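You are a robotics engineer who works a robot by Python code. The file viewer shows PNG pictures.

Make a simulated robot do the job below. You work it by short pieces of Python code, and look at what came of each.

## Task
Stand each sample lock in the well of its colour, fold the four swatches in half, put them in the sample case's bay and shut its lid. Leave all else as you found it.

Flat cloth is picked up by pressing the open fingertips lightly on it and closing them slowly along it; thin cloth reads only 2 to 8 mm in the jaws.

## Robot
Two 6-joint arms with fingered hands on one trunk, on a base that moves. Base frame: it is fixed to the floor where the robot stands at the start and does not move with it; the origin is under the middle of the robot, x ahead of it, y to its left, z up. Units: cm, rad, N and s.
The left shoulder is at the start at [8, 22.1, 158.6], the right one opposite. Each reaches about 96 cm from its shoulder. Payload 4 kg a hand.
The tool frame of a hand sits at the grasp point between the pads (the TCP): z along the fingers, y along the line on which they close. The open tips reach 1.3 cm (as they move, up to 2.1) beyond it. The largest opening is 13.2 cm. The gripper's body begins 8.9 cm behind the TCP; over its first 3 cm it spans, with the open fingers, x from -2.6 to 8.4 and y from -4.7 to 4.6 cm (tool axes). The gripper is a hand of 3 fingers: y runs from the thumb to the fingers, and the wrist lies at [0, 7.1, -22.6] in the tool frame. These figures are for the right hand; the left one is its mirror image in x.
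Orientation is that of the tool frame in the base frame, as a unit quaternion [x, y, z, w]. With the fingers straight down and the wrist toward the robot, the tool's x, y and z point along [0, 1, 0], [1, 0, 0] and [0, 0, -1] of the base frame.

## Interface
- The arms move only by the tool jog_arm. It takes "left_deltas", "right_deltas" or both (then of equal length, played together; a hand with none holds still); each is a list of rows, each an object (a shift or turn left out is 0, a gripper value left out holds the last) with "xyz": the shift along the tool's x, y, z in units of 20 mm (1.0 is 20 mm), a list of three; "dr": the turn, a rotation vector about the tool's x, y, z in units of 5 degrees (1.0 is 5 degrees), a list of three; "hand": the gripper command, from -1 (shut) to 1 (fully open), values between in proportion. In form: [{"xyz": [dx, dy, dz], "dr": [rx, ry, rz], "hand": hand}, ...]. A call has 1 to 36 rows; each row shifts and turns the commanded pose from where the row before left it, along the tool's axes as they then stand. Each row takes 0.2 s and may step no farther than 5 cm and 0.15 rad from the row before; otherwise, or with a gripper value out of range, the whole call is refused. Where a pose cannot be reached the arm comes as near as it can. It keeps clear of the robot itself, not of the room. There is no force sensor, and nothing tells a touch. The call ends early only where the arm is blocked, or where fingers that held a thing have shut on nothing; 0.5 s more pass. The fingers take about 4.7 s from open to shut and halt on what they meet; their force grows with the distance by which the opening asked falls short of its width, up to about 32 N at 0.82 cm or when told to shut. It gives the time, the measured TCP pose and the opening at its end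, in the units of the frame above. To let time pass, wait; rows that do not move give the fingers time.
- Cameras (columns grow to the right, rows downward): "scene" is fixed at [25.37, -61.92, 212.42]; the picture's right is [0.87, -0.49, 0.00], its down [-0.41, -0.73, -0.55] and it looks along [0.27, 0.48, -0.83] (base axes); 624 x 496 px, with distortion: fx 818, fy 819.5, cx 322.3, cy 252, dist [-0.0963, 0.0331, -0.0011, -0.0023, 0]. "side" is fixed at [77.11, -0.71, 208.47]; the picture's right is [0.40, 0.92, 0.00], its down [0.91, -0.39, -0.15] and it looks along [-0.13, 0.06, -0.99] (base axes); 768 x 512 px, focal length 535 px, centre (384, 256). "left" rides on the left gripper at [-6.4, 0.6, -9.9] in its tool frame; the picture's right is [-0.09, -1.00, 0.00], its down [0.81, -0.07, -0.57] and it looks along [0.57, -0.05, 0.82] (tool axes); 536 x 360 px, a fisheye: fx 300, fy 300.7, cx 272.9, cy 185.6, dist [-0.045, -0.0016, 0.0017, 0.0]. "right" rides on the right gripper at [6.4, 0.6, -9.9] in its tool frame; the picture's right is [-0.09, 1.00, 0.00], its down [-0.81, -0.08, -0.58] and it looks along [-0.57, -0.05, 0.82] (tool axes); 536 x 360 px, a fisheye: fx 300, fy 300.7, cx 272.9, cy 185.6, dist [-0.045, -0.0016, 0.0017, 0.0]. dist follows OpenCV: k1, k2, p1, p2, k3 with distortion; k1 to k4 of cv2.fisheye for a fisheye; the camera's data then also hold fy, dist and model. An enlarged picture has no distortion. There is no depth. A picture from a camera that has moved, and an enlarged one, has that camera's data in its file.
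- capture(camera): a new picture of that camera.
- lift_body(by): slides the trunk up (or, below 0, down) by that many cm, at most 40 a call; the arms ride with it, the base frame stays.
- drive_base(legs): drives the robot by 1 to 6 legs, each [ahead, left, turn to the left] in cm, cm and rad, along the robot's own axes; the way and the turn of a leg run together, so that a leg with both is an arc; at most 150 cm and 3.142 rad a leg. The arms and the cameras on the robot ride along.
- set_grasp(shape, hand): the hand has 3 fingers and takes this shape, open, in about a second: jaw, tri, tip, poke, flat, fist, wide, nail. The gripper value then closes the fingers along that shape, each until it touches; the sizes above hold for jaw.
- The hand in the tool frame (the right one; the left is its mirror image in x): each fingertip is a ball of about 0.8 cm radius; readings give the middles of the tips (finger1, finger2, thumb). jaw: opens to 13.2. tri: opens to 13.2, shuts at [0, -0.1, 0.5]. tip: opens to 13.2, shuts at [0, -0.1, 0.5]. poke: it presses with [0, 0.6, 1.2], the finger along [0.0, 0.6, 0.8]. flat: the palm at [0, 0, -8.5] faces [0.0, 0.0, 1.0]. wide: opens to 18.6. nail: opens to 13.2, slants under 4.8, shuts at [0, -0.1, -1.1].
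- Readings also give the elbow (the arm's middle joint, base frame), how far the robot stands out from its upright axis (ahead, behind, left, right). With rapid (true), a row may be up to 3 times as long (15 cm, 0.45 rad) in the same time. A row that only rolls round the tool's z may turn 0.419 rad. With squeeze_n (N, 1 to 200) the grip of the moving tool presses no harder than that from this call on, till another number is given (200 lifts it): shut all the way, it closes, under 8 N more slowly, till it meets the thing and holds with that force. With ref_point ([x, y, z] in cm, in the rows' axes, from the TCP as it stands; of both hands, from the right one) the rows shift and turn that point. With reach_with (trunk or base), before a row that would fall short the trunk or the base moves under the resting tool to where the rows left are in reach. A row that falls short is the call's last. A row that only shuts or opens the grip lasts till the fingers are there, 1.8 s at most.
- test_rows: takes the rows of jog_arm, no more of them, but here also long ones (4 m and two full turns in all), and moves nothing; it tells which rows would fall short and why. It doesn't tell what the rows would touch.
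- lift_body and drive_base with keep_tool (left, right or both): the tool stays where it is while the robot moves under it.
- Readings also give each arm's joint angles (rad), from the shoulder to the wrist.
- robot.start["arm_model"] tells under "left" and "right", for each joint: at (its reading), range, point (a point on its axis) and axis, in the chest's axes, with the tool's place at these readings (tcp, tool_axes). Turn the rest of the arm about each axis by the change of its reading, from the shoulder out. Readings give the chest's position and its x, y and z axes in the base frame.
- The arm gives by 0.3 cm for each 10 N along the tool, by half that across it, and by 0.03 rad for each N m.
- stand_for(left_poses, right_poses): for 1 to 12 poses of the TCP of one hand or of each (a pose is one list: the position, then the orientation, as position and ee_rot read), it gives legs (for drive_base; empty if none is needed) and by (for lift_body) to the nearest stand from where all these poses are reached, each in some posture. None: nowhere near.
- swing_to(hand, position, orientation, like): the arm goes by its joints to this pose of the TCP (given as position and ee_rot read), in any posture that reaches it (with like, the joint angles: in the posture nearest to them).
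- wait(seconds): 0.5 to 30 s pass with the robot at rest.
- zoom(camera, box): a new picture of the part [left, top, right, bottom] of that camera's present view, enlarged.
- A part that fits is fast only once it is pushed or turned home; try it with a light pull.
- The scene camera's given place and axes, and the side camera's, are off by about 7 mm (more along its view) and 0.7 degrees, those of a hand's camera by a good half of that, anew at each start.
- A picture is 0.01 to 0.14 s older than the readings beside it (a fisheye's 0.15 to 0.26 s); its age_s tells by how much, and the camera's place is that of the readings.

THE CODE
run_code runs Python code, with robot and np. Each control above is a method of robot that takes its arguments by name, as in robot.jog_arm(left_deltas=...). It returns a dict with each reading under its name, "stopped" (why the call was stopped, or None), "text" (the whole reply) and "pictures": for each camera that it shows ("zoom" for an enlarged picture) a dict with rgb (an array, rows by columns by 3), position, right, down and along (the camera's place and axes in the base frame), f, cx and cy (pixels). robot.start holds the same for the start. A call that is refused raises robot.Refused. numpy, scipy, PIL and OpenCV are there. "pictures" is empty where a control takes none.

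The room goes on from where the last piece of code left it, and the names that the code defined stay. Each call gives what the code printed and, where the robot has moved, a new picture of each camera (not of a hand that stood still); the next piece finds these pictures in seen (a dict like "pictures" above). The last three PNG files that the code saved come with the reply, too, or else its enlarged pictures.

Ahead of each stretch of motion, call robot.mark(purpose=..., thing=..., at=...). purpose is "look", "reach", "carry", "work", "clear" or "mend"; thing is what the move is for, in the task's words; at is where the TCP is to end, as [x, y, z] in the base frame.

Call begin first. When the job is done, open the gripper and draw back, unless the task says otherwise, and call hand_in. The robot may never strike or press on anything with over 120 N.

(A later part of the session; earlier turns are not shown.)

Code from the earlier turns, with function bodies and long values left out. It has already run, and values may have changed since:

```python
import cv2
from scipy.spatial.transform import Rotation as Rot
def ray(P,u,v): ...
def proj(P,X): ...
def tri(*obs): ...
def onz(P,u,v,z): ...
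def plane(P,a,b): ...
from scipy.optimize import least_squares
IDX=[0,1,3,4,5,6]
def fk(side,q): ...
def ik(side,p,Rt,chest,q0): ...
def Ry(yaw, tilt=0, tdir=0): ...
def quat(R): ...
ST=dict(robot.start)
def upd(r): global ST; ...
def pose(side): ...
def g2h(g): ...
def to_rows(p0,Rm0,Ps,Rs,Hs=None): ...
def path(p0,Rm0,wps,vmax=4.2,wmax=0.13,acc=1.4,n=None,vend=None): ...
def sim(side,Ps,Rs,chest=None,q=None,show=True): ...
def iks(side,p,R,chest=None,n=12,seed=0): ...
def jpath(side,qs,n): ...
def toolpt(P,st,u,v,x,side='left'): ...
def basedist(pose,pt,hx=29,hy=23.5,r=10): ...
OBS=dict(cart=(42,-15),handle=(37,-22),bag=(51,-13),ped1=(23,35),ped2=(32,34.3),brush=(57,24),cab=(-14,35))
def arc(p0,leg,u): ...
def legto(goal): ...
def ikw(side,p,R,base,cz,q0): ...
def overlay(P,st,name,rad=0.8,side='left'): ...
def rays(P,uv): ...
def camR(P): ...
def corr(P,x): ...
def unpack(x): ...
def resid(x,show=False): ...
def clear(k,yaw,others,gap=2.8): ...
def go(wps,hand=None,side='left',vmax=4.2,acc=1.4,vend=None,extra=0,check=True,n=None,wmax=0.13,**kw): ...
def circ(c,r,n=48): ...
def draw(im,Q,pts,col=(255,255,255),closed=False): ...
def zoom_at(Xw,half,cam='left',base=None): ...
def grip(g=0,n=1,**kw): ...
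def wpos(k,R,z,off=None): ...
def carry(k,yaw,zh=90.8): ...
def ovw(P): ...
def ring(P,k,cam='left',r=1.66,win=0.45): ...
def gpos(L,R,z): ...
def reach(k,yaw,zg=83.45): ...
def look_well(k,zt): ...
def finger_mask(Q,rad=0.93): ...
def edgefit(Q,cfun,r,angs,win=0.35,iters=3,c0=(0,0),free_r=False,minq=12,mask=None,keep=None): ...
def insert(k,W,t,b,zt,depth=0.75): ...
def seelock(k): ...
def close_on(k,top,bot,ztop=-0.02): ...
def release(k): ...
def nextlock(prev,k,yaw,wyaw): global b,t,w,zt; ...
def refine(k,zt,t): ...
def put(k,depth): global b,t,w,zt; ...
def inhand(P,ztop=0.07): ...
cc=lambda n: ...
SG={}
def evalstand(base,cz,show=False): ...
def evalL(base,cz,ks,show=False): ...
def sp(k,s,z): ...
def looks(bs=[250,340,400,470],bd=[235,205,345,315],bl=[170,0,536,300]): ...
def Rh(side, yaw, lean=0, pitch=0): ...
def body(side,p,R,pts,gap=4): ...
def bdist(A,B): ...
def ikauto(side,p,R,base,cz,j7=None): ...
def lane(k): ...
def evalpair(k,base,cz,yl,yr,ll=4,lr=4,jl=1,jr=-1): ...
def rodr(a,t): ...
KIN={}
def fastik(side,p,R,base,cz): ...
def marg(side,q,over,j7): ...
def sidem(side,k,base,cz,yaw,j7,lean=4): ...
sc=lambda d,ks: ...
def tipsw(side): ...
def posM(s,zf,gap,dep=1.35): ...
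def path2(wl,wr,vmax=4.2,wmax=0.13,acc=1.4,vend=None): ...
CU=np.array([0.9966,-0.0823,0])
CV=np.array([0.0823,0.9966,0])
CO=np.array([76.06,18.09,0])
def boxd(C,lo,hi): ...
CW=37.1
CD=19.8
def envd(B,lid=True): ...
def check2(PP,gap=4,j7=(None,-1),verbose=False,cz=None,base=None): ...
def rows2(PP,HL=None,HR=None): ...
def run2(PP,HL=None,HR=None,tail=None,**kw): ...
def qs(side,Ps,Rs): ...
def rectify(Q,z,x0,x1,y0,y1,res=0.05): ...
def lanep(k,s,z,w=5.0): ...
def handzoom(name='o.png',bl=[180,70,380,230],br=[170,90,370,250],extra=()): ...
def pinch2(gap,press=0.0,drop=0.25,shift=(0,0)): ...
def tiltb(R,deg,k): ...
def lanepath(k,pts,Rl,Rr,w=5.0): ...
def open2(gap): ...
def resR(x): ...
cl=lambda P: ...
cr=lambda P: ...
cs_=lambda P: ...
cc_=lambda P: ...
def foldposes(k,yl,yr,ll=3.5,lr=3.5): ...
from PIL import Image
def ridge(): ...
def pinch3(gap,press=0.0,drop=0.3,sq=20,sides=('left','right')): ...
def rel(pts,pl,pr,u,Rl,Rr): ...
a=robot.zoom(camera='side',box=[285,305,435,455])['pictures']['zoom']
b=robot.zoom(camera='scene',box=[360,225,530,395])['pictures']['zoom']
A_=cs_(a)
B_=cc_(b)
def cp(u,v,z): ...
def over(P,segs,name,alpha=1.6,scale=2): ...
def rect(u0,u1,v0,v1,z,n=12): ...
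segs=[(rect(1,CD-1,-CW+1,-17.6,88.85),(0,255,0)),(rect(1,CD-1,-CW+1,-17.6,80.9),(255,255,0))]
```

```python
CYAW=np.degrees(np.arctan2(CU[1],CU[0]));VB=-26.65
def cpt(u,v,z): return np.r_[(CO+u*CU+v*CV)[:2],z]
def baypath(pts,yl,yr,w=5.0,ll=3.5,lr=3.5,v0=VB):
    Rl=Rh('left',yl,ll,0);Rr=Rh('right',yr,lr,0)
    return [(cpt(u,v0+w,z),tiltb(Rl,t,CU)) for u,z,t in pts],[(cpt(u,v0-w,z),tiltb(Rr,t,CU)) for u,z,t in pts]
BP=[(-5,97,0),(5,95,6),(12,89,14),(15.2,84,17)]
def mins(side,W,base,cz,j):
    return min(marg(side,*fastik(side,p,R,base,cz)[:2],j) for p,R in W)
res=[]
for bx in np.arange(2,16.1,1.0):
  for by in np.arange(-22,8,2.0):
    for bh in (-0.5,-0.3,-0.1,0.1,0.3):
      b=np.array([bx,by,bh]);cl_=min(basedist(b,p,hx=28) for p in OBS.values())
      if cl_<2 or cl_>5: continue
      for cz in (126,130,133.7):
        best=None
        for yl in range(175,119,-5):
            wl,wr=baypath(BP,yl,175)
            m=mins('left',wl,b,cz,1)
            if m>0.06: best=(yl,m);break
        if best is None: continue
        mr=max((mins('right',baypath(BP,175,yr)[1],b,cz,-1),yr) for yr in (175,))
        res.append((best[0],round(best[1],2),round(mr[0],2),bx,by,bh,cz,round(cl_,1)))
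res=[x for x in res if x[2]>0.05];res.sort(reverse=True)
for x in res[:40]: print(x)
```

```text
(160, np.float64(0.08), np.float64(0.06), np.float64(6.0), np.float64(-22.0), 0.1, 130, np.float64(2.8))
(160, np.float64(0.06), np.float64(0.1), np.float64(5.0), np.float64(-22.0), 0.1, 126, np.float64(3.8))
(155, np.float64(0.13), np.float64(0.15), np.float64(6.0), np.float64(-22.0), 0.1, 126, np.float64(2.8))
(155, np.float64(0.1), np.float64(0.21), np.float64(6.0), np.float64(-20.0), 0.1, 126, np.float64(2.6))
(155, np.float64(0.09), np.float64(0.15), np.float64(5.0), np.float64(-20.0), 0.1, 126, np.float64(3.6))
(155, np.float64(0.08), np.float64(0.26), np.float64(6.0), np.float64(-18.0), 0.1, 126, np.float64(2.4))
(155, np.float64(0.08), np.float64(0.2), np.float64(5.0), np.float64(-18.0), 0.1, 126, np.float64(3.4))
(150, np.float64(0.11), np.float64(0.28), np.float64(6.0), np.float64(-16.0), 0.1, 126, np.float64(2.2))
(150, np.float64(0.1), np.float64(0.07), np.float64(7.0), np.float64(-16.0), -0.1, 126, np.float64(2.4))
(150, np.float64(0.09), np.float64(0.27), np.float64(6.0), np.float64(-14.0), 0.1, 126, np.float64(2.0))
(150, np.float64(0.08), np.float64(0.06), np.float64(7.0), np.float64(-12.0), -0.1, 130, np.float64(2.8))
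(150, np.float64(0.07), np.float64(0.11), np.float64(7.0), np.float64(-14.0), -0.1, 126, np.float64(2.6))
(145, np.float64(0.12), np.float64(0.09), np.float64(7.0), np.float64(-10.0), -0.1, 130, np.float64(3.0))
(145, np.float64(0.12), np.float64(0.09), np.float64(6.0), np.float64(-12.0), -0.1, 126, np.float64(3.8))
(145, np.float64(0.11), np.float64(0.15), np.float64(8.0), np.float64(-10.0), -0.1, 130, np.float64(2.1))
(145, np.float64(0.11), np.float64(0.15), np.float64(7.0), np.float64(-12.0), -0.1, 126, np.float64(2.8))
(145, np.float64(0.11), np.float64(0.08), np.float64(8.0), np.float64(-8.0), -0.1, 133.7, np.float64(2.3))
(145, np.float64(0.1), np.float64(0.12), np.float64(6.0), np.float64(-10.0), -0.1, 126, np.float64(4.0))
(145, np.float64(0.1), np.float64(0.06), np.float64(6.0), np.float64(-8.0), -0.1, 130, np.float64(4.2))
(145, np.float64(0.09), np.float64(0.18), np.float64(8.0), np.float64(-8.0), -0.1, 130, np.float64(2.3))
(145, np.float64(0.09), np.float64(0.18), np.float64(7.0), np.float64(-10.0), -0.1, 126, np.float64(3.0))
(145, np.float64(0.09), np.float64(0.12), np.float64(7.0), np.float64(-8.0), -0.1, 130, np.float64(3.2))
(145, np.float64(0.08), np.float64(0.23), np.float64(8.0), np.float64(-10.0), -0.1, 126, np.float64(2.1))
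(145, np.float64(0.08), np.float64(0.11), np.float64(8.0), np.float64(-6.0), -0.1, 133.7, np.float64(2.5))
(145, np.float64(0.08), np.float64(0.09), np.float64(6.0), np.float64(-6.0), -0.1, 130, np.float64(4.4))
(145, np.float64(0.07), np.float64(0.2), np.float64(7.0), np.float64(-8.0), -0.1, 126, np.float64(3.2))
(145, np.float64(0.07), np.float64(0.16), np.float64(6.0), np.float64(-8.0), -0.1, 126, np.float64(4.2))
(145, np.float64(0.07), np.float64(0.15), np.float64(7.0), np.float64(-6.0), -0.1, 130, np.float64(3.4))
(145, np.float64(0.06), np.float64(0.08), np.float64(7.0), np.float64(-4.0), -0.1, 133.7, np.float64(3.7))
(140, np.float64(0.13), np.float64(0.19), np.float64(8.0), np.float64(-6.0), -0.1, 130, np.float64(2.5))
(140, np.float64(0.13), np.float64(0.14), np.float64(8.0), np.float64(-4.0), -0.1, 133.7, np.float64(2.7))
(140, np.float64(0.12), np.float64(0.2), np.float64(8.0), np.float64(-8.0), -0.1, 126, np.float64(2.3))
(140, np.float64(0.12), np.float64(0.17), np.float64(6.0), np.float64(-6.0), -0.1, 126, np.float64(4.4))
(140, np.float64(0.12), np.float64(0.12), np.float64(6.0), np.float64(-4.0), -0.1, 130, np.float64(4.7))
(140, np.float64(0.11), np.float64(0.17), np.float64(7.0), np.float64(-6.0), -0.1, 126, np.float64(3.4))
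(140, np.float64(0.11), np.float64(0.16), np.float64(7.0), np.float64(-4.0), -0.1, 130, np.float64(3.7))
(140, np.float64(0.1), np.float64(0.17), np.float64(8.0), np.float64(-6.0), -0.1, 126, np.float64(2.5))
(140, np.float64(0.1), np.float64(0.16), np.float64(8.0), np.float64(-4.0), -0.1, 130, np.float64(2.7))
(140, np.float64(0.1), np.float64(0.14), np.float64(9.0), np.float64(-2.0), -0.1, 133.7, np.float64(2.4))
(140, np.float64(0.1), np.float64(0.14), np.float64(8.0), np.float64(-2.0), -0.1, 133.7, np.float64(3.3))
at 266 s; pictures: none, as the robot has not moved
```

```python
print(KIN['left']['lo'],KIN['left']['hi'],IDX)
def yawrange(side,p,lean,tilt,u,base,cz,j,thr=0.07):
    ok=[y for y in range(110,200,2) if marg(side,*fastik(side,p,tiltb(Rh(side,y,lean,0),tilt,u),base,cz)[:2],j)>thr]
    return (ok[0],ok[-1]) if ok else None
for b,cz in (((6.5,-11,-0.1),128),((7,-10,-0.1),130),((5.5,-16,0.03),127),((5,-20,0.1),126)):
    b=np.array(b);print('base',b,cz,{k_:round(basedist(b,p,hx=28),1) for k_,p in OBS.items() if basedist(b,p,hx=28)<12})
    for nm,(pl_,pr_),t in [('blue pinch',lanep('blue',13,81.4),0),('blue up',lanep('blue',13,96),0),('yellow',(np.array([66.5,7.8,81.5]),np.array([65.7,-2,81.5])),0),('purple',(np.array([47.6,-8,81.5]),np.array([44.2,-17.4,81.5])),0)]+[('bay%d'%i,(cpt(u_,VB+5,z),cpt(u_,VB-5,z)),t) for i,(u_,z,t) in enumerate(BP)]:
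        print('  ',nm,yawrange('left',pl_,3.5,t,CU,b,cz,1),yawrange('right',pr_,3.5,t,CU,b,cz,-1))
```

```text
[-1.87 -1.15  0.    0.03 -2.86 -2.01 -3.  ] [1.87 2.16 0.   2.57 2.86 2.01 3.  ] [0, 1, 3, 4, 5, 6]
base [  6.5 -11.   -0.1] 128 {'cart': np.float64(7.7), 'handle': np.float64(3.4)}
   blue pinch (118, 188) (158, 198)
   blue up (152, 180) (128, 198)
   yellow (110, 164) (110, 198)
   purple (110, 138) (128, 194)
   bay0 (110, 148) (124, 186)
   bay1 (110, 154) (110, 184)
   bay2 (110, 158) (120, 186)
   bay3 (110, 162) (166, 188)
base [  7.  -10.   -0.1] 130 {'cart': np.float64(7.3), 'handle': np.float64(3.0)}
   blue pinch (114, 188) (154, 198)
   blue up (146, 180) (122, 198)
   yellow (110, 164) (110, 198)
   purple (110, 138) (122, 194)
   bay0 (110, 148) (120, 186)
   bay1 (110, 154) (110, 184)
   bay2 (110, 158) (118, 184)
   bay3 (110, 160) (166, 186)
base [  5.5  -16.     0.03] 127 {'cart': np.float64(8.5), 'handle': np.float64(3.3)}
   blue pinch (116, 190) (174, 198)
   blue up (148, 184) (144, 198)
   yellow (110, 170) (110, 198)
   purple (110, 146) (136, 198)
   bay0 (110, 152) (130, 190)
   bay1 (110, 158) (110, 188)
   bay2 (110, 162) (118, 188)
   bay3 (132, 166) (154, 190)
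base [  5.  -20.    0.1] 126 {'cart': np.float64(9.3), 'handle': np.float64(3.6)}
   blue pinch (114, 192) (198, 198)
   blue up (144, 188) (162, 198)
   yellow (110, 172) (110, 198)
   purple (110, 152) (142, 198)
   bay0 (110, 156) (134, 194)
   bay1 (110, 162) (110, 190)
   bay2 (114, 166) (122, 190)
   bay3 (152, 168) (156, 192)
at 266 s; pictures: none, as the robot has not moved
```

```python
B0=np.array(ST['robot x, y, heading'],float);B1=np.array([6.5,-11,-0.1]);CZ1=128.0
leg,p0=legto(B1);print(leg,[round(min(basedist(arc(p0,leg,t),p,hx=28) for p in OBS.values()),1) for t in np.linspace(0,1,8)])
def ride(p,R,b_from,b_to,dz=0):
    d=b_to[2]-b_from[2];Z=Rot.from_euler('z',d).as_matrix()
    return Z@(p-np.r_[b_from[:2],0])+np.r_[b_to[:2],dz],Z@R
RL_=Rh('left',165,3.5,0);RR_=Rh('right',SG['blue']['yaw']+180,3.5,0)
a,b=lanep('blue',12.9,85.5)
dzt=ST['chest position'][2]-CZ1
tl=ride(a,RL_,B1,B0,dzt);tr=ride(b,RR_,B1,B0,dzt)
pl,Rl=pose('left');pr,Rr=pose('right')
PP=path2([(pl+[-0.3,0,2.5],Rl),tl],[(pr+[-0.3,0,2.5],Rr),tr])
print(tl[0],tr[0],check2(PP,gap=4.4))
rl,rr=rows2(PP);t=robot.test_rows(left_deltas=rl,right_deltas=rr)['text'];print(t)
if t.startswith('every row'):
    robot.mark(purpose="clear",thing="red swatch",at=list((tl[0]+tr[0])/2))
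    n=len(PP[0][0]);H=[None]*2+[g2h(4.4)]*(n-2)
    r=run2(PP,H,H)
    L=handzoom(bl=[100,20,400,320],br=[150,30,450,330],extra=[('scene',[200,120,320,225])])
```

```text
[ -4.74 -18.42   0.01] [np.float64(4.0), np.float64(3.8), np.float64(2.5), np.float64(1.8), np.float64(1.7), np.float64(2.1), np.float64(2.8), np.float64(3.4)]
[68.27 44.01 91.21] [67.12 34.08 91.21] {'mL': 0.39, 'mR': 0.15, 'arms': 1.46, 'walls': 12.18, 'lid': 27.66, 'table': 1.7, 'ward': 40.65, 'rail': 8.37}
every row is in reach
left fingertips at the last pose, as now bent (base frame): [[66.2, 45.7, 90.6], [65.6, 43.4, 90.8], [70.8, 43.2, 90.8]]
right fingertips at the last pose, as now bent (base frame): [[64.5, 33.2, 90.6], [64.8, 35.6, 90.8], [69.7, 33.8, 90.8]]
left [68.23 43.98 91.21] err [-0.04 -0.03  0.  ] ang 0.001 gap 4.4 [[-1.19, 2.99, 0.51], [1.21, 2.97, 0.49], [0.01, -3.07, 0.41]]
right [67.15 34.15 91.18] err [ 0.03  0.07 -0.03] ang 0.002 gap 4.3 [[1.13, 3.02, 0.53], [-1.18, 3.01, 0.6], [-0.01, -3.12, 0.33]]
rows 6 t 268.0 stopped None
at 268 s; pictures: scene, right, left, side, o.png
```

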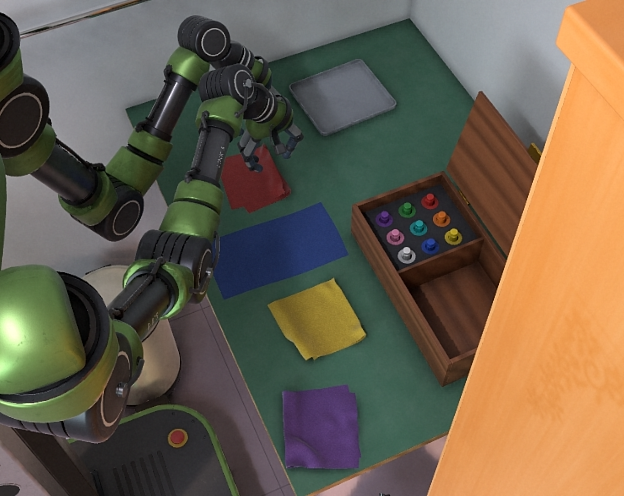

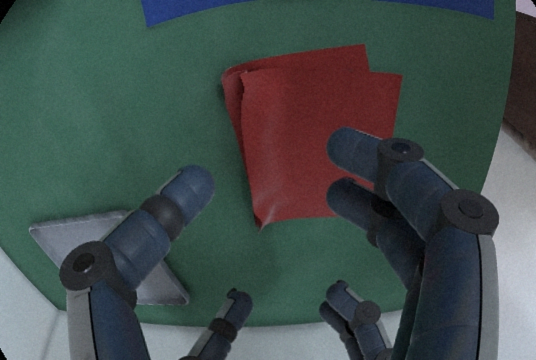

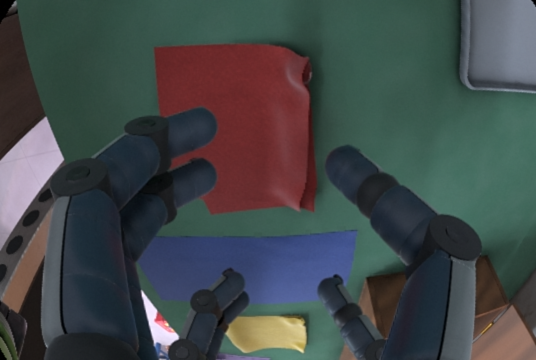

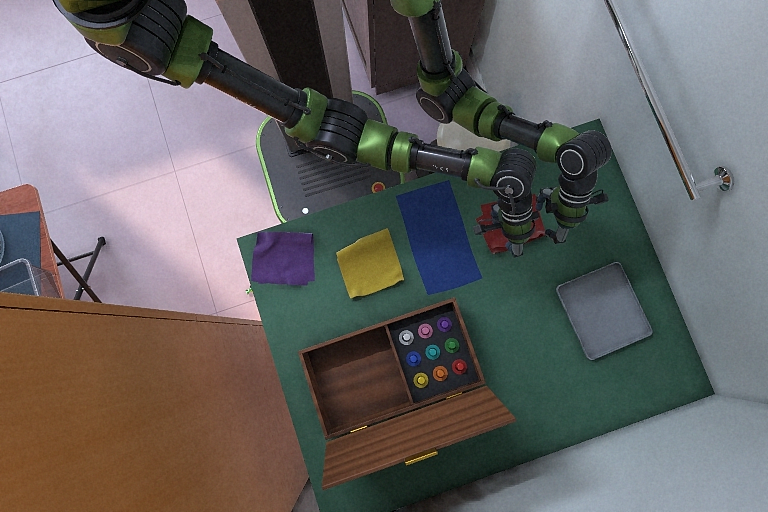

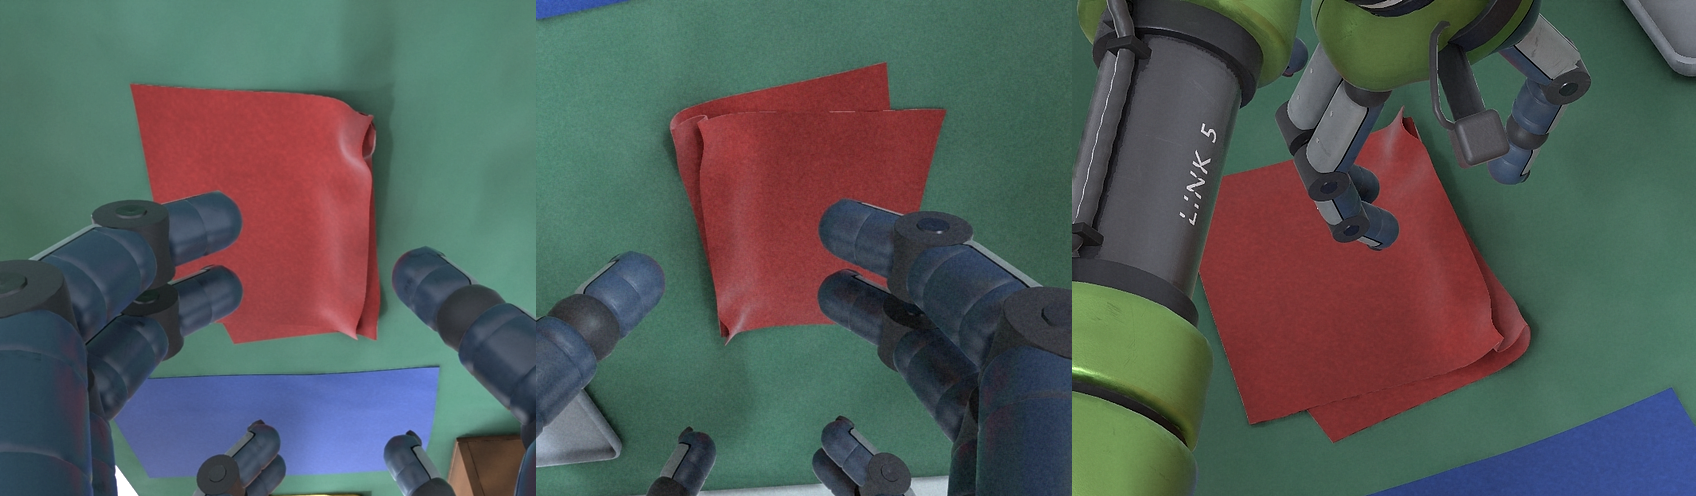

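```python
zl,zr,zs=L;ZL=cl(zl);ZR=cr(zr);ZS=cc_(zs)
RED={'topNL':onz(ZL,131,84,80.2),'topNR':onz(ZR,946-536,109,80.2),'botNR':onz(ZR,886-536,63,80.0),
 'creaseL':tri((ZL,374,116),(ZR,725-536,345)),'pleatR':tri((ZL,357,338),(ZR,700-536,117)),'creaseR':tri((ZL,377,339),(ZR,671-536,128))}
for a_,b_ in RED.items(): print(a_,b_)
mid=np.array([8.6,0.5,-0.107])
l1,_=legto(mid);p1=arc(B0,l1,1);l2=least_squares(lambda l:arc(p1,l,1)-B1,B1-p1).x
print(l1,l2)
print([round(min(basedist(arc(B0,l1,t),p,hx=28) for p in OBS.values()),1) for t in np.linspace(0,1,5)],[round(min(basedist(arc(p1,l2,t),p,hx=28) for p in OBS.values()),1) for t in np.linspace(0,1,6)])
for goal in ([5.5,-11,-0.1],[5.5,-11,0.0],[6,-11,-0.05],[5,-12,0.0]):
    lg,_=legto(np.array(goal));print(goal,[round(min(basedist(arc(B0,lg,t),p,hx=28) for p in OBS.values()),1) for t in np.linspace(0,1,8)])
    for nm,(pl_,pr_),t in [('blue pinch',lanep('blue',13,81.4),0)]+[('bay%d'%i,(cpt(u_,VB+5,z),cpt(u_,VB-5,z)),t) for i,(u_,z,t) in enumerate(BP)]:
        print('  ',nm,yawrange('left',pl_,3.5,t,CU,np.array(goal),128,1),yawrange('right',pr_,3.5,t,CU,np.array(goal),128,-1))
```

```text
topNL [60.33 48.22 80.2 ]
topNR [57.47 34.54 80.2 ]
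botNR [60.19 32.02 80.  ]
creaseL (array([70.8 , 45.63, 82.43]), [0.05, 0.05])
pleatR (array([68.66, 32.13, 81.54]), [0.02, 0.02])
creaseR (array([69.94, 32.21, 81.94]), [0.01, 0.01])
[-3.82 -6.78  0.  ] [ -0.9  -11.66   0.01]
[np.float64(4.0), np.float64(4.4), np.float64(4.2), np.float64(3.9), np.float64(3.9)] [np.float64(3.9), np.float64(3.3), np.float64(3.0), np.float64(3.1), np.float64(3.3), np.float64(3.4)]
[5.5, -11, -0.1] [np.float64(4.0), np.float64(3.9), np.float64(2.8), np.float64(2.2), np.float64(2.2), np.float64(2.8), np.float64(3.6), np.float64(4.4)]
   blue pinch (116, 188) (162, 198)
   bay0 (110, 148) (122, 186)
   bay1 (110, 154) (110, 184)
   bay2 (110, 158) (130, 186)
   bay3 (110, 162) None
[5.5, -11, 0.0] [np.float64(4.0), np.float64(4.0), np.float64(3.0), np.float64(2.2), np.float64(2.0), np.float64(2.1), np.float64(2.7), np.float64(3.5)]
   blue pinch (112, 186) (146, 198)
   bay0 (110, 148) (126, 186)
   bay1 (110, 154) (110, 184)
   bay2 (110, 160) (110, 184)
   bay3 (134, 162) (144, 186)
[6, -11, -0.05] [np.float64(4.0), np.float64(3.9), np.float64(2.7), np.float64(2.0), np.float64(1.8), np.float64(2.1), np.float64(2.8), np.float64(3.5)]
   blue pinch (116, 186) (152, 198)
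   bay0 (110, 148) (124, 186)
   bay1 (110, 154) (110, 184)
   bay2 (110, 158) (114, 184)
   bay3 (116, 162) (154, 186)
[5, -12, 0.0] [np.float64(4.0), np.float64(4.0), np.float64(2.9), np.float64(2.2), np.float64(2.0), np.float64(2.4), np.float64(3.2), np.float64(4.0)]
   blue pinch (112, 186) (156, 198)
   bay0 (110, 150) (126, 186)
   bay1 (110, 156) (110, 184)
   bay2 (110, 160) (116, 186)
   bay3 (138, 162) (156, 188)
at 268 s; pictures: none, as the robot has not moved
```

```python
B1=np.array([6.0,-11,-0.06])
mid=np.array([8.2,0.5,-0.107])
l1,_=legto(mid);p1=arc(B0,l1,1);l2=least_squares(lambda l:arc(p1,l,1)-B1,B1-p1).x
print([round(min(basedist(arc(p1,l2,t),p,hx=28) for p in OBS.values()),1) for t in np.linspace(0,1,6)])
robot.mark(purpose="reach",thing="blue swatch",at=[60.8,21.6,85.5])
r=upd(robot.drive_base(legs=[l1.tolist(),l2.tolist()]));print(r['stopped'],ST['robot x, y, heading'],ST['clock'],ST['chest position'])
if not r['stopped']:
    r=upd(robot.lift_body(by=float(CZ1-ST['chest position'][2])));print(r['stopped'],ST['chest position'],ST['clock'])
print(pose('left')[0],pose('right')[0],lanep('blue',12.9,85.5))
```

```text
[np.float64(4.3), np.float64(3.6), np.float64(3.3), np.float64(3.3), np.float64(3.5), np.float64(3.6)]
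None [6.3, -10.87, -0.054] 270.7 [6.72, -10.55, 133.71]
None [6.67, -10.65, 128.01] 272.1
[59.43 28.89 85.51] [58.77 18.97 85.51] (array([61.39, 26.57, 85.5 ]), array([60.31, 16.63, 85.5 ]))
at 272 s; pictures: scene, right, left, side
```

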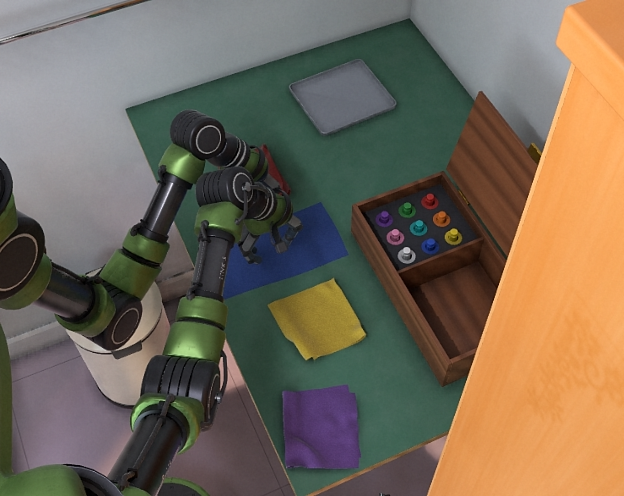

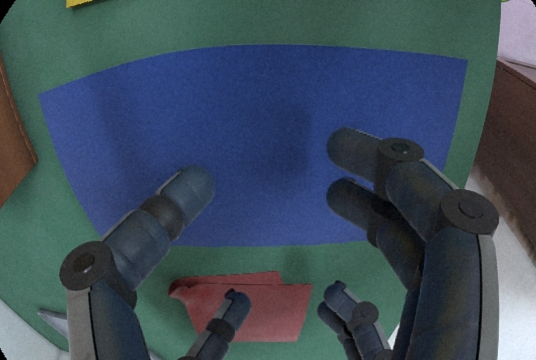

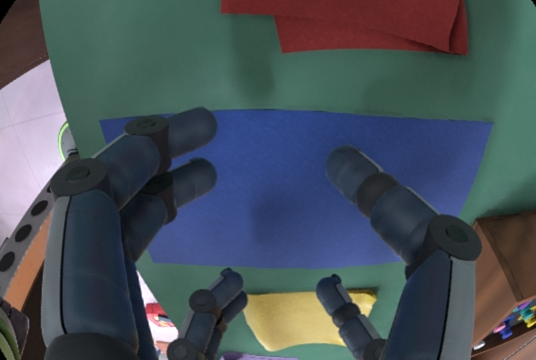

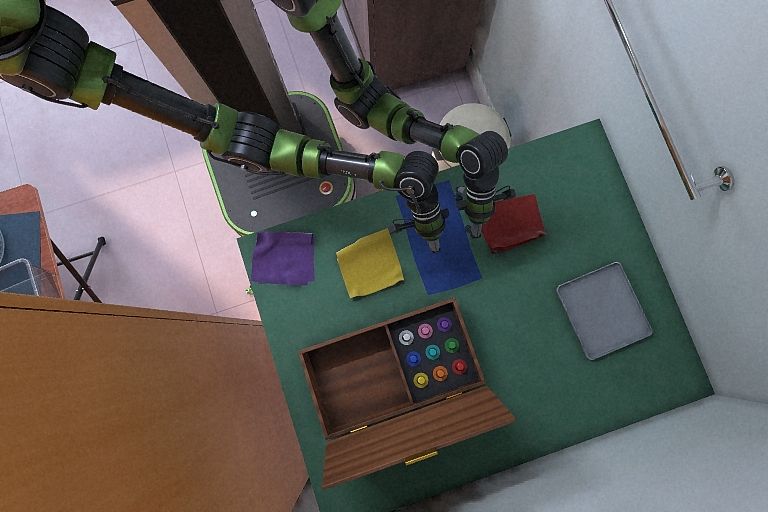

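```python
PL=cl(seen['left']);PR=cr(seen['right'])
cb=[onz(PL,100,120,80.0),onz(PL,494,123,80.0),onz(PR,467,60,80.0),onz(PR,38,95,80.0)]
print(cb)
mL=(cb[0]+cb[1])/2;mR=(cb[2]+cb[3])/2;c=(mL+mR)/2;v=(mL-mR);W=np.linalg.norm(v);v/=W;u=np.array([v[1],-v[0],0]);print(c,W,u,np.linalg.norm(cb[1]-cb[0]),np.linalg.norm(cb[3]-cb[2]))
k='blue';yb=np.degrees(np.arctan2(u[1],u[0]))+180
RL_=Rh('left',yb-5,3.5,0);RR_=Rh('right',yb,3.5,0)
a=c+4.9*v;b=c-5.05*v
PP=path2([(np.r_[a[:2],83.0],RL_),(np.r_[a[:2],81.33],RL_)],[(np.r_[b[:2],83.0],RR_),(np.r_[b[:2],81.3],RR_)],acc=0.8,vend=0.3,vmax=2.0)
print(check2(PP,gap=4.4,verbose=True))
rl,rr=rows2(PP);t=robot.test_rows(left_deltas=rl,right_deltas=rr)['text'];print(t)
```

```text
[array([48.62, 30.01, 80.  ]), array([74.65, 27.15, 80.  ]), array([47.12, 16.11, 80.  ]), array([73.12, 13.43, 80.  ])]
[60.88 21.68 80.  ] 13.889833622349816 [ 0.99 -0.11  0.  ] 26.186918257851453 26.141048455831644
0 [59.65 28.63 85.4 ] [ 0.56  0.23  0.    1.91  0.48 -1.61  2.59] 0.4 [58.95 18.71 85.4 ] [-0.97  0.82  0.    0.93 -0.55 -1.32 -2.11] 0.28 1.8
1 [60.26 27.91 85.01] [ 0.54  0.23  0.    1.9   0.46 -1.59  2.61] 0.39 [59.42 18.   85.02] [-0.96  0.81  0.    0.94 -0.55 -1.32 -2.11] 0.29 1.7
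2 [60.99 27.05 84.26] [ 0.51  0.23  0.    1.88  0.45 -1.55  2.62] 0.38 [59.99 17.15 84.27] [-0.95  0.8   0.    0.94 -0.55 -1.31 -2.11] 0.29 1.8
3 [61.38 26.58 83.34] [ 0.5   0.22  0.    1.86  0.43 -1.52  2.63] 0.37 [60.3  16.69 83.34] [-0.94  0.79  0.    0.92 -0.56 -1.29 -2.09] 0.28 1.8
4 [61.41 26.55 82.47] [ 0.49  0.21  0.    1.84  0.43 -1.5   2.62] 0.38 [60.32 16.66 82.46] [-0.94  0.79  0.    0.9  -0.57 -1.27 -2.07] 0.26 1.8
5 [61.41 26.55 81.85] [ 0.49  0.21  0.    1.83  0.43 -1.48  2.61] 0.39 [60.32 16.66 81.83] [-0.94  0.79  0.    0.88 -0.57 -1.26 -2.06] 0.25 1.8
6 [61.41 26.55 81.47] [ 0.49  0.2   0.    1.83  0.43 -1.47  2.61] 0.39 [60.32 16.66 81.44] [-0.94  0.79  0.    0.87 -0.57 -1.25 -2.05] 0.24 1.7
7 [61.41 26.55 81.33] [ 0.49  0.2   0.    1.82  0.43 -1.47  2.61] 0.39 [60.32 16.66 81.3 ] [-0.94  0.79  0.    0.86 -0.57 -1.25 -2.05] 0.23 1.7
{'mL': 0.37, 'mR': 0.23, 'arms': 1.73, 'walls': 8.89, 'lid': 29.44, 'table': -0.02, 'ward': 27.98, 'rail': 24.13}
every row is in reach
left fingertips at the last pose, as now bent (base frame): [[58.7, 28.3, 80.7], [58.2, 26.0, 80.9], [64.5, 26.0, 80.9]]
right fingertips at the last pose, as now bent (base frame): [[57.2, 15.9, 80.7], [57.5, 18.3, 80.8], [63.4, 16.4, 80.9]]
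at 272 s; pictures: scene, side
```

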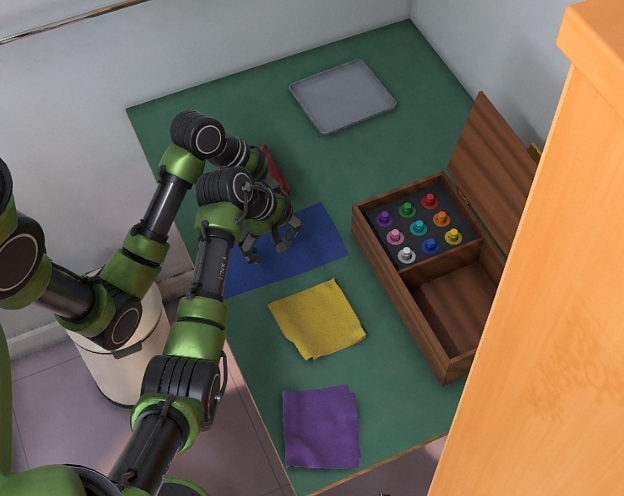

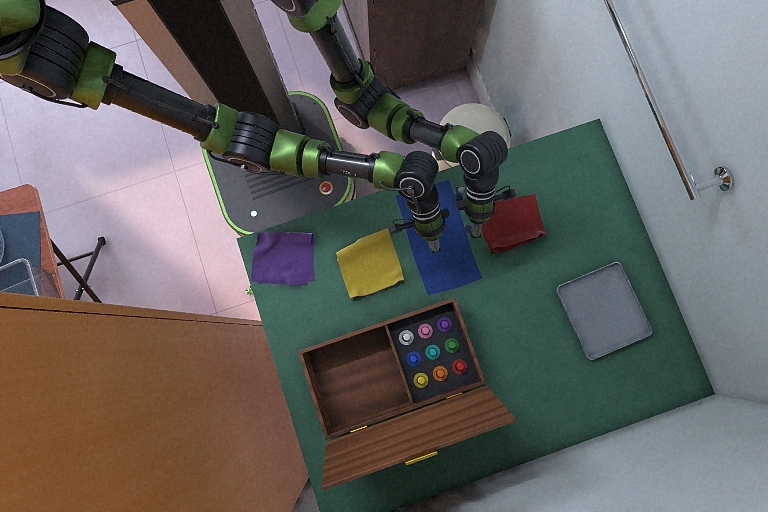

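```python
RL_=Rh('left',yb-5,3.5,-1);RR_=Rh('right',yb,3.5,-1)
PP=path2([(np.r_[a[:2],83.0],RL_),(np.r_[a[:2],81.3],RL_)],[(np.r_[b[:2],83.0],RR_),(np.r_[b[:2],81.28],RR_)],acc=0.8,vend=0.3,vmax=2.0)
robot.mark(purpose="reach",thing="blue swatch",at=[60.9,21.6,81.4])
r=run2(PP,4.4,4.4)
L=handzoom()
```

```text
left [61.44 26.56 81.49] err [0.03 0.01 0.19] ang 0.006 gap 4.42 [[-1.22, 2.88, 0.6], [1.21, 2.97, 0.49], [0.01, -3.07, 0.41]]
right [60.34 16.64 81.51] err [ 0.02 -0.02  0.23] ang 0.007 gap 4.34 [[1.13, 3.02, 0.53], [-1.18, 3.01, 0.6], [-0.01, -3.12, 0.33]]
rows 8 t 274.0 stopped None
at 274 s; pictures: scene, right, left, side, o.png
```

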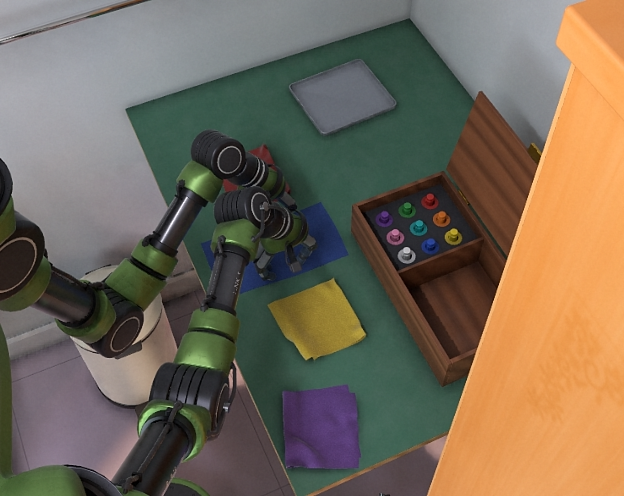

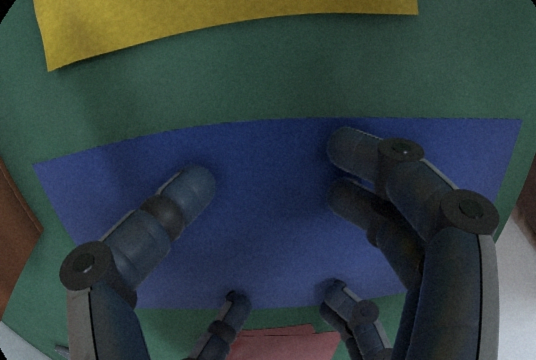

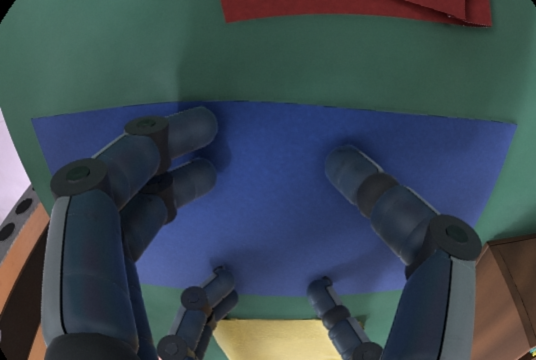

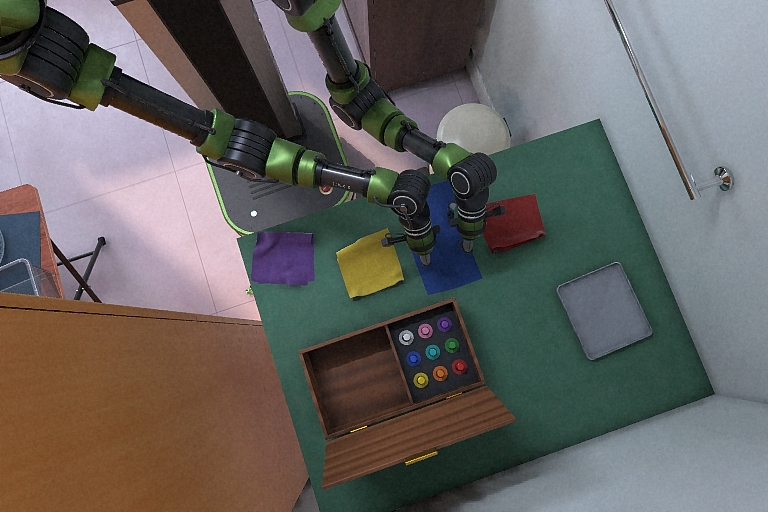

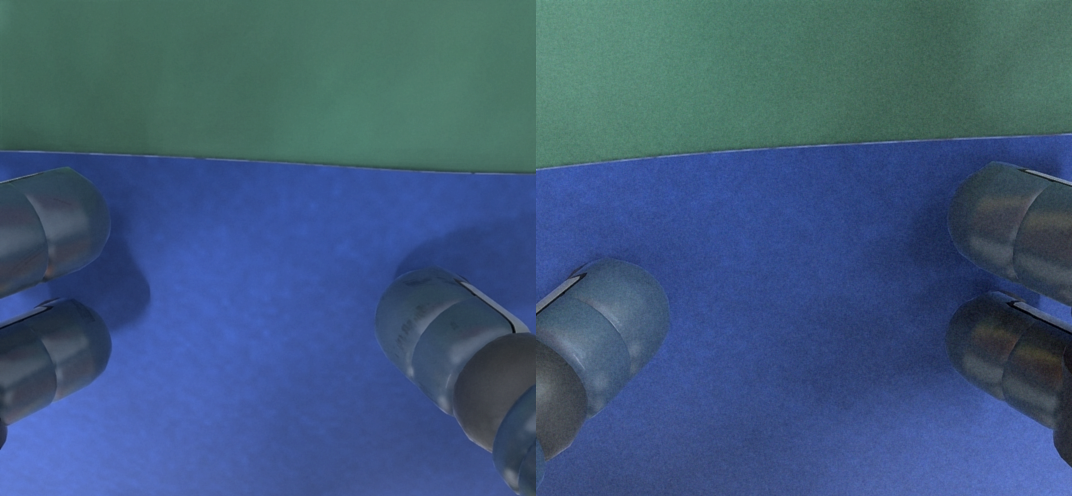

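```python
robot.mark(purpose="work",thing="blue swatch",at=[60.9,21.6,81.4])
r=pinch3(4.4,press=0.0,drop=0.22)
L=handzoom()
```

```text
left [61.44, 26.57, 81.35] 0.0 [[-1.16, 1.23, 0.11], [1.18, -0.14, 0.46], [0.03, 0.18, 0.11]]
right [60.37, 16.74, 81.41] 0.0 [[1.27, 1.16, 0.2], [-1.24, 0.21, 0.49], [0.03, 0.19, 0.13]]
278.7 None
at 279 s; pictures: scene, right, left, side, o.png
```

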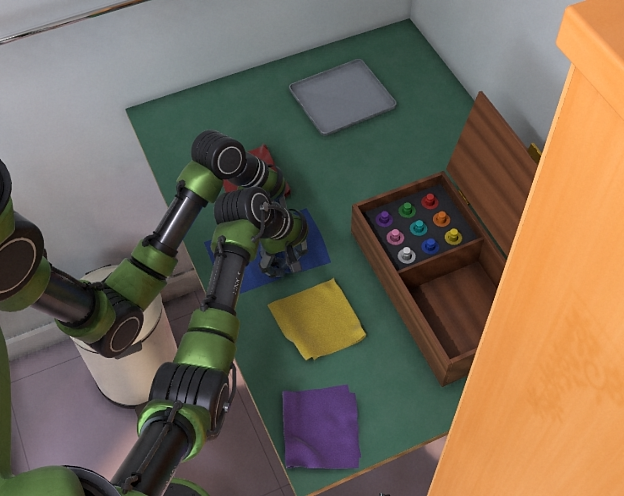

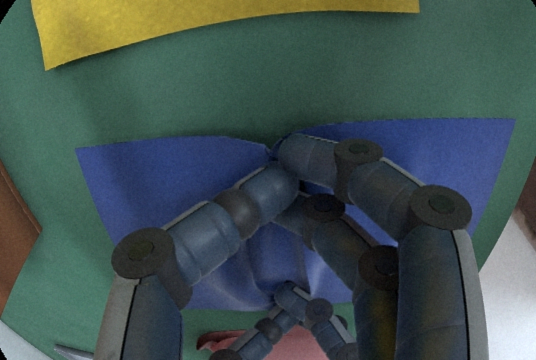

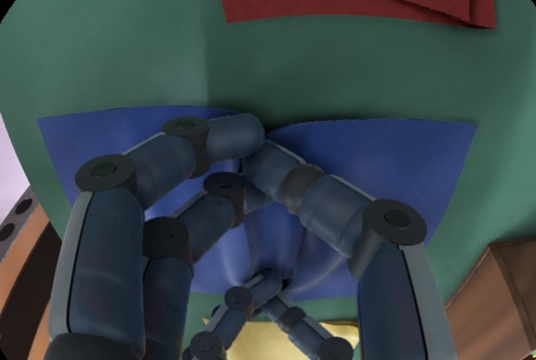

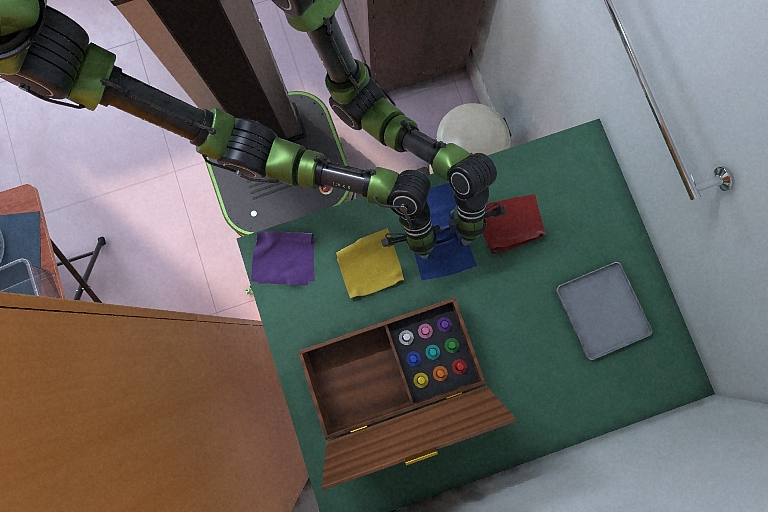

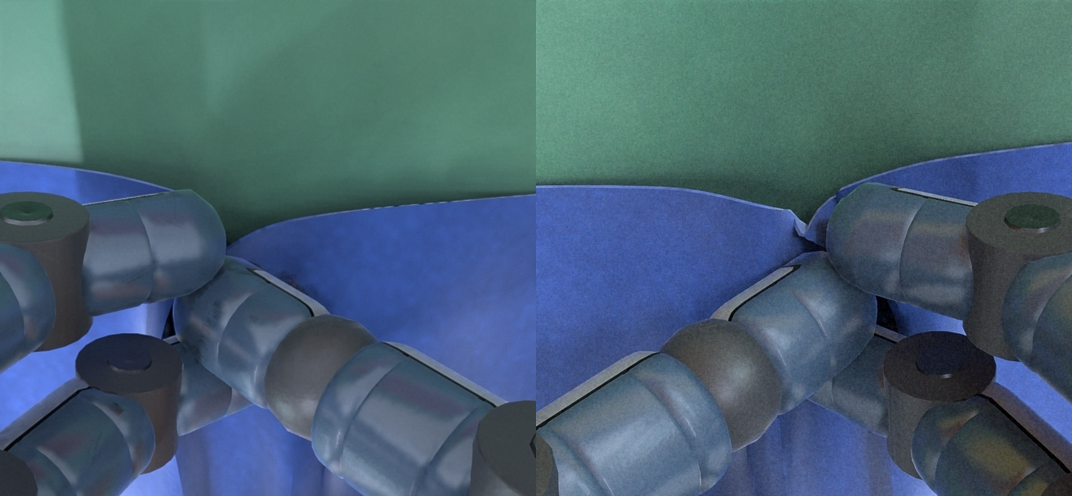

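```python
PL=cl(robot.capture(camera='left')['pictures']['left']);PR=cr(robot.capture(camera='right')['pictures']['right'])
cb2=[onz(PL,38,119,80.0),onz(PL,477,126,80.0),onz(PR,515,118,80.0),onz(PR,76,149,80.0)]
for a_,b_ in zip(cb,cb2): print(a_,b_,b_-a_)
print(pose('left')[0],pose('right')[0],ST['clock'])
za=robot.zoom(camera='left',box=[190,200,350,330])['pictures']['zoom'];zb=robot.zoom(camera='right',box=[200,210,360,340])['pictures']['zoom']
zc=robot.zoom(camera='left',box=[190,90,320,200])['pictures']['zoom'];zd=robot.zoom(camera='right',box=[220,110,350,220])['pictures']['zoom']
Image.fromarray(np.vstack([np.hstack([cv2.convertScaleAbs(x['rgb'],alpha=2.0) for x in p]) for p in ((za,zb),(zc,zd))])).save('o.png')
```

```text
[48.62 30.01 80.  ] [49.42 30.01 80.  ] [ 0.8 -0.   0. ]
[74.65 27.15 80.  ] [71.35 27.24 80.  ] [-3.3   0.09  0.  ]
[47.12 16.11 80.  ] [47.73 16.15 80.  ] [0.61 0.03 0.  ]
[73.12 13.43 80.  ] [69.14 13.68 80.  ] [-3.98  0.24  0.  ]
[61.44 26.57 81.35] [60.37 16.74 81.41] 278.7
at 279 s; pictures: o.png
```

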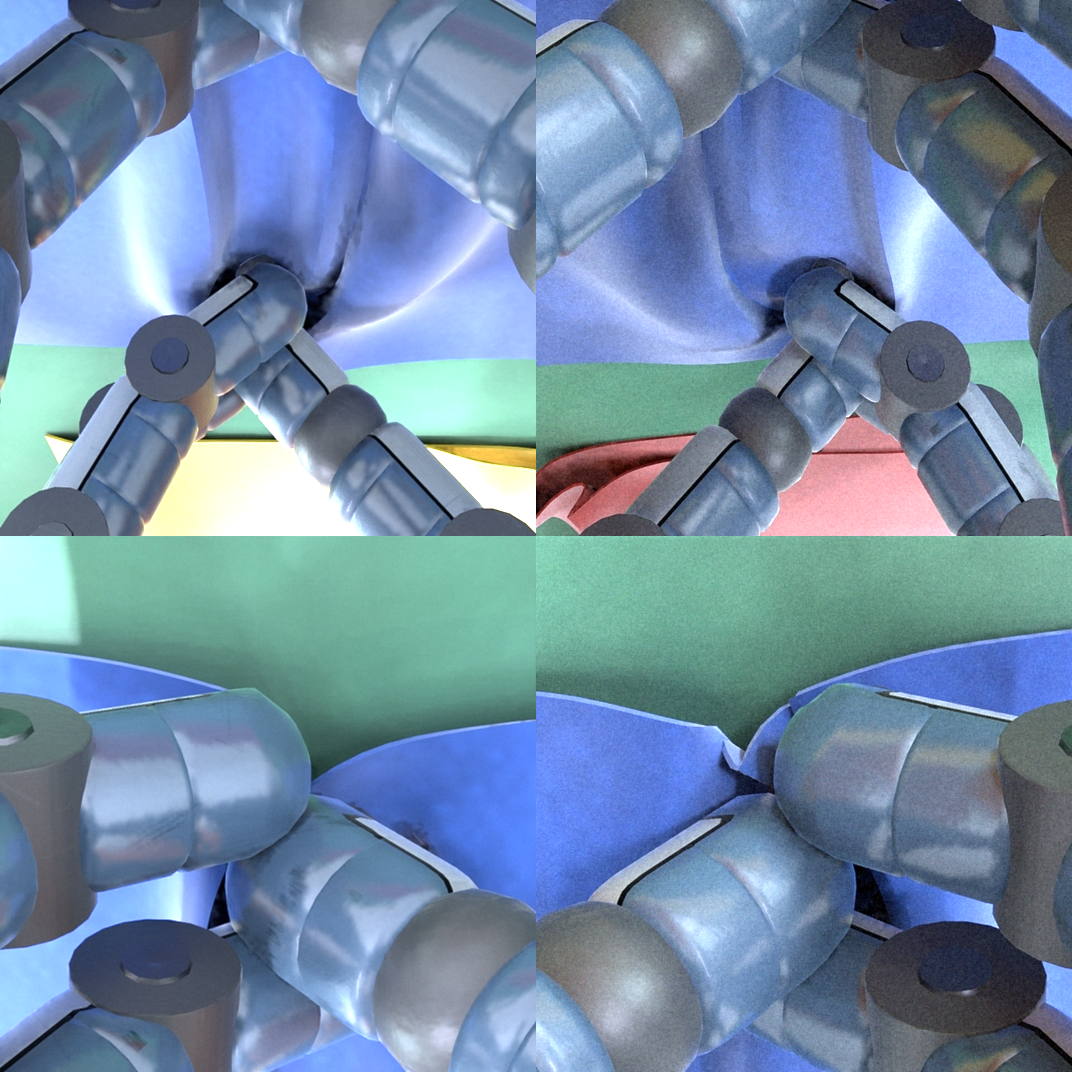

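```python
robot.mark(purpose="work",thing="blue swatch",at=[60.9,21.6,85.4])
pl,Rl=pose('left');pr,Rr=pose('right')
PP=path2([(pl+[0,0,4.3],RL_)],[(pr+[0,0,4.3],RR_)],acc=0.6,vend=1.0,vmax=2.0)
r=run2(PP)
L=handzoom(extra=[('scene',[195,185,355,315])])
```

```text
left [61.49 26.61 85.38] err [ 0.05  0.04 -0.27] ang 0.004 gap 0.18 [[-1.17, 1.99, 0.39], [1.18, 0.24, 0.5], [-0.02, -0.09, 0.06]]
right [60.4  16.7  85.34] err [ 0.03 -0.04 -0.37] ang 0.002 gap 0.04 [[1.26, 1.68, 0.38], [-1.18, 0.31, 0.54], [0.04, -0.02, 0.13]]
rows 5 t 280.5 stopped None
at 280 s; pictures: scene, right, left, side, o.png
```

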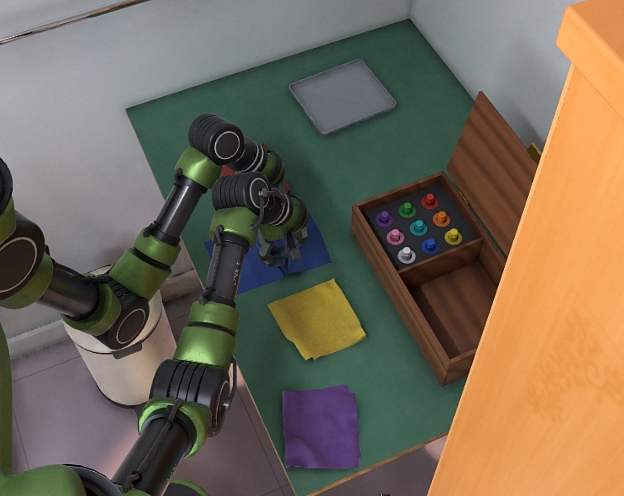

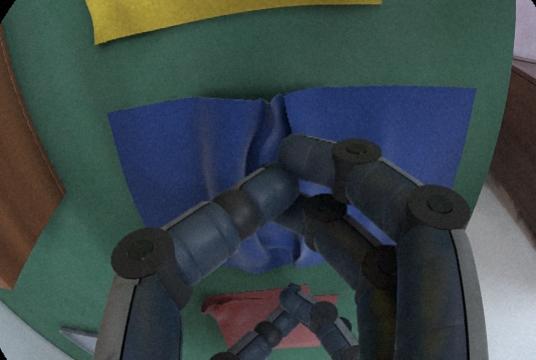

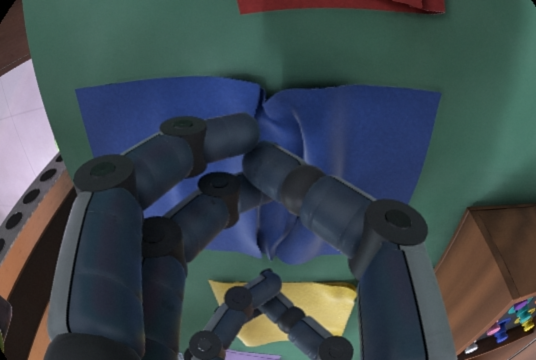

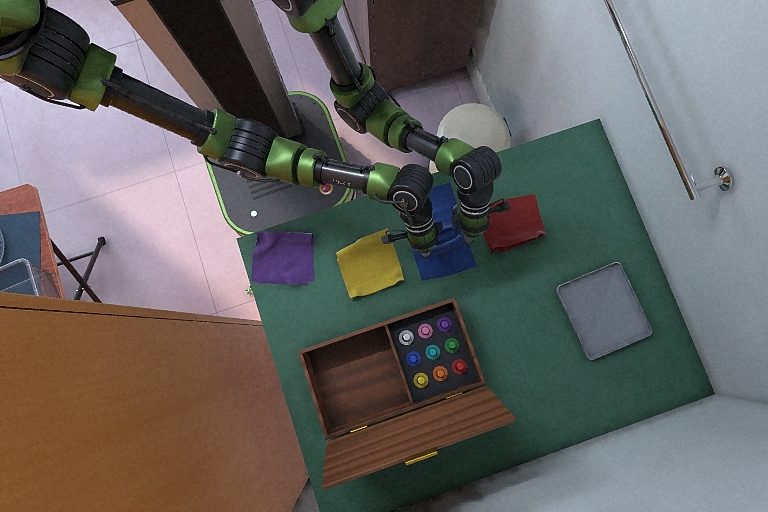

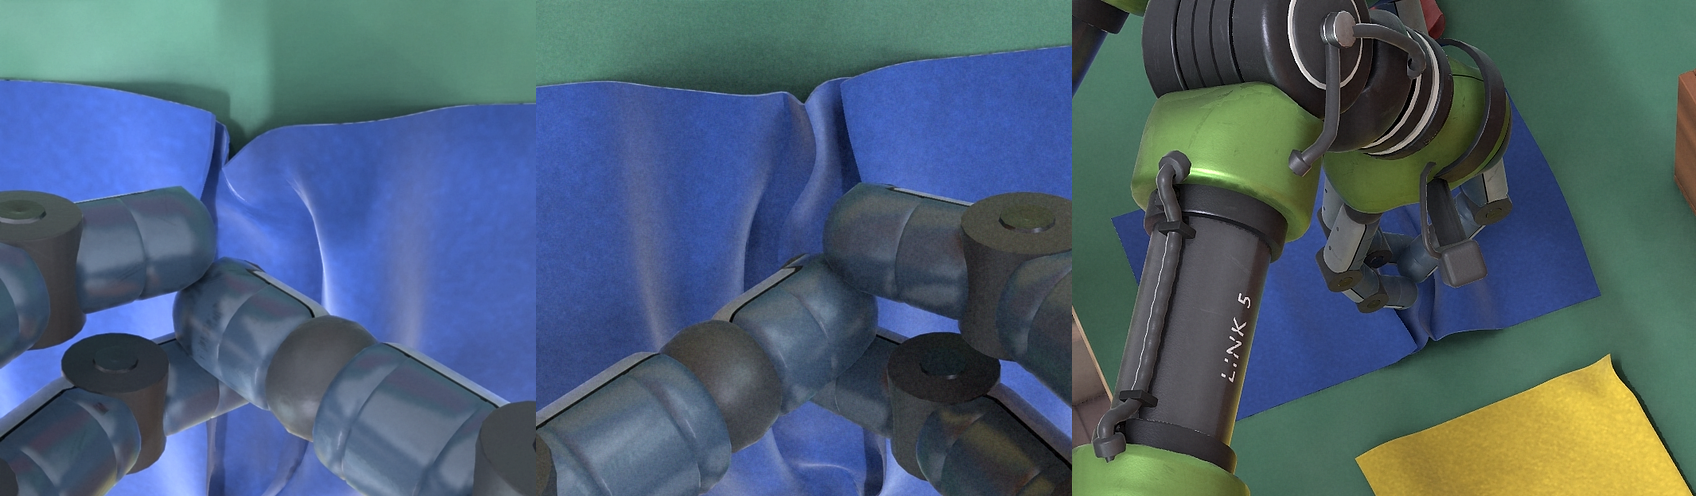

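```python
robot.mark(purpose="mend",thing="blue swatch",at=[60.9,21.6,85.4])
for side in ('left','right'):
    r=upd(robot.set_grasp(shape='tip',hand=side));print(side,r['stopped'],ST[side+'_finger_gap'],ST[side+'_fingertips'],ST[side+'_position'],ST['clock'])
print(r['text'])
za=robot.zoom(camera='left',box=[130,40,410,320])['pictures']['zoom'];zb=robot.zoom(camera='right',box=[140,50,420,330])['pictures']['zoom']
Image.fromarray(np.hstack([cv2.convertScaleAbs(x['rgb'],alpha=2.0) for x in (za,zb)])).save('o.png')
```

```text
left None 13.12 [[-1.23, 6.93, 0.58], [1.2, 7.14, 0.71], [0.02, -7.18, 0.55]] [61.45, 26.52, 85.39] 281.4
right None 13.1 [[1.19, 6.91, 0.62], [-1.2, 6.81, 0.9], [0.0, -7.23, 0.49]] [60.4, 16.69, 85.35] 282.3
clock: 282.3
left_position: [61.45, 26.52, 85.39]
left_ee_rot: [-0.636, 0.771, -0.013, -0.029]
left_finger_gap: 13.18
left_shape: tip
left_fingertips: [[-1.22, 7.43, 0.6], [1.25, 7.32, 0.58], [-0.02, -7.51, 0.39]]
left_joint angles: [0.489, 0.243, 0.0, 1.911, 0.417, -1.593, 2.669]
left_elbow: [27.1, 16.1, 92.5]
right_position: [60.4, 16.69, 85.35]
right_ee_rot: [-0.667, 0.744, 0.029, 0.015]
right_finger_gap: 13.1
right_shape: tip
right_fingertips: [[1.19, 6.91, 0.62], [-1.2, 6.81, 0.9], [0.0, -7.23, 0.49]]
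right_joint angles: [-0.939, 0.794, 0.0, 0.997, -0.532, -1.367, -2.129]
right_elbow: [31.8, -10.6, 104.4]
trunk travel left (down, up): [-53.3, 30.7]
robot x, y, heading: [6.3, -10.88, -0.054]
stands out: [62.0, 29.0, 50.0, 32.0]
chest position: [6.71, -10.66, 128.01]
chest axes: [[0.9985, -0.0545, -0.0025], [0.0545, 0.9985, -0.0019], [0.0026, 0.0018, 1.0]]
at 282 s; pictures: scene, right, left, side, o.png
```

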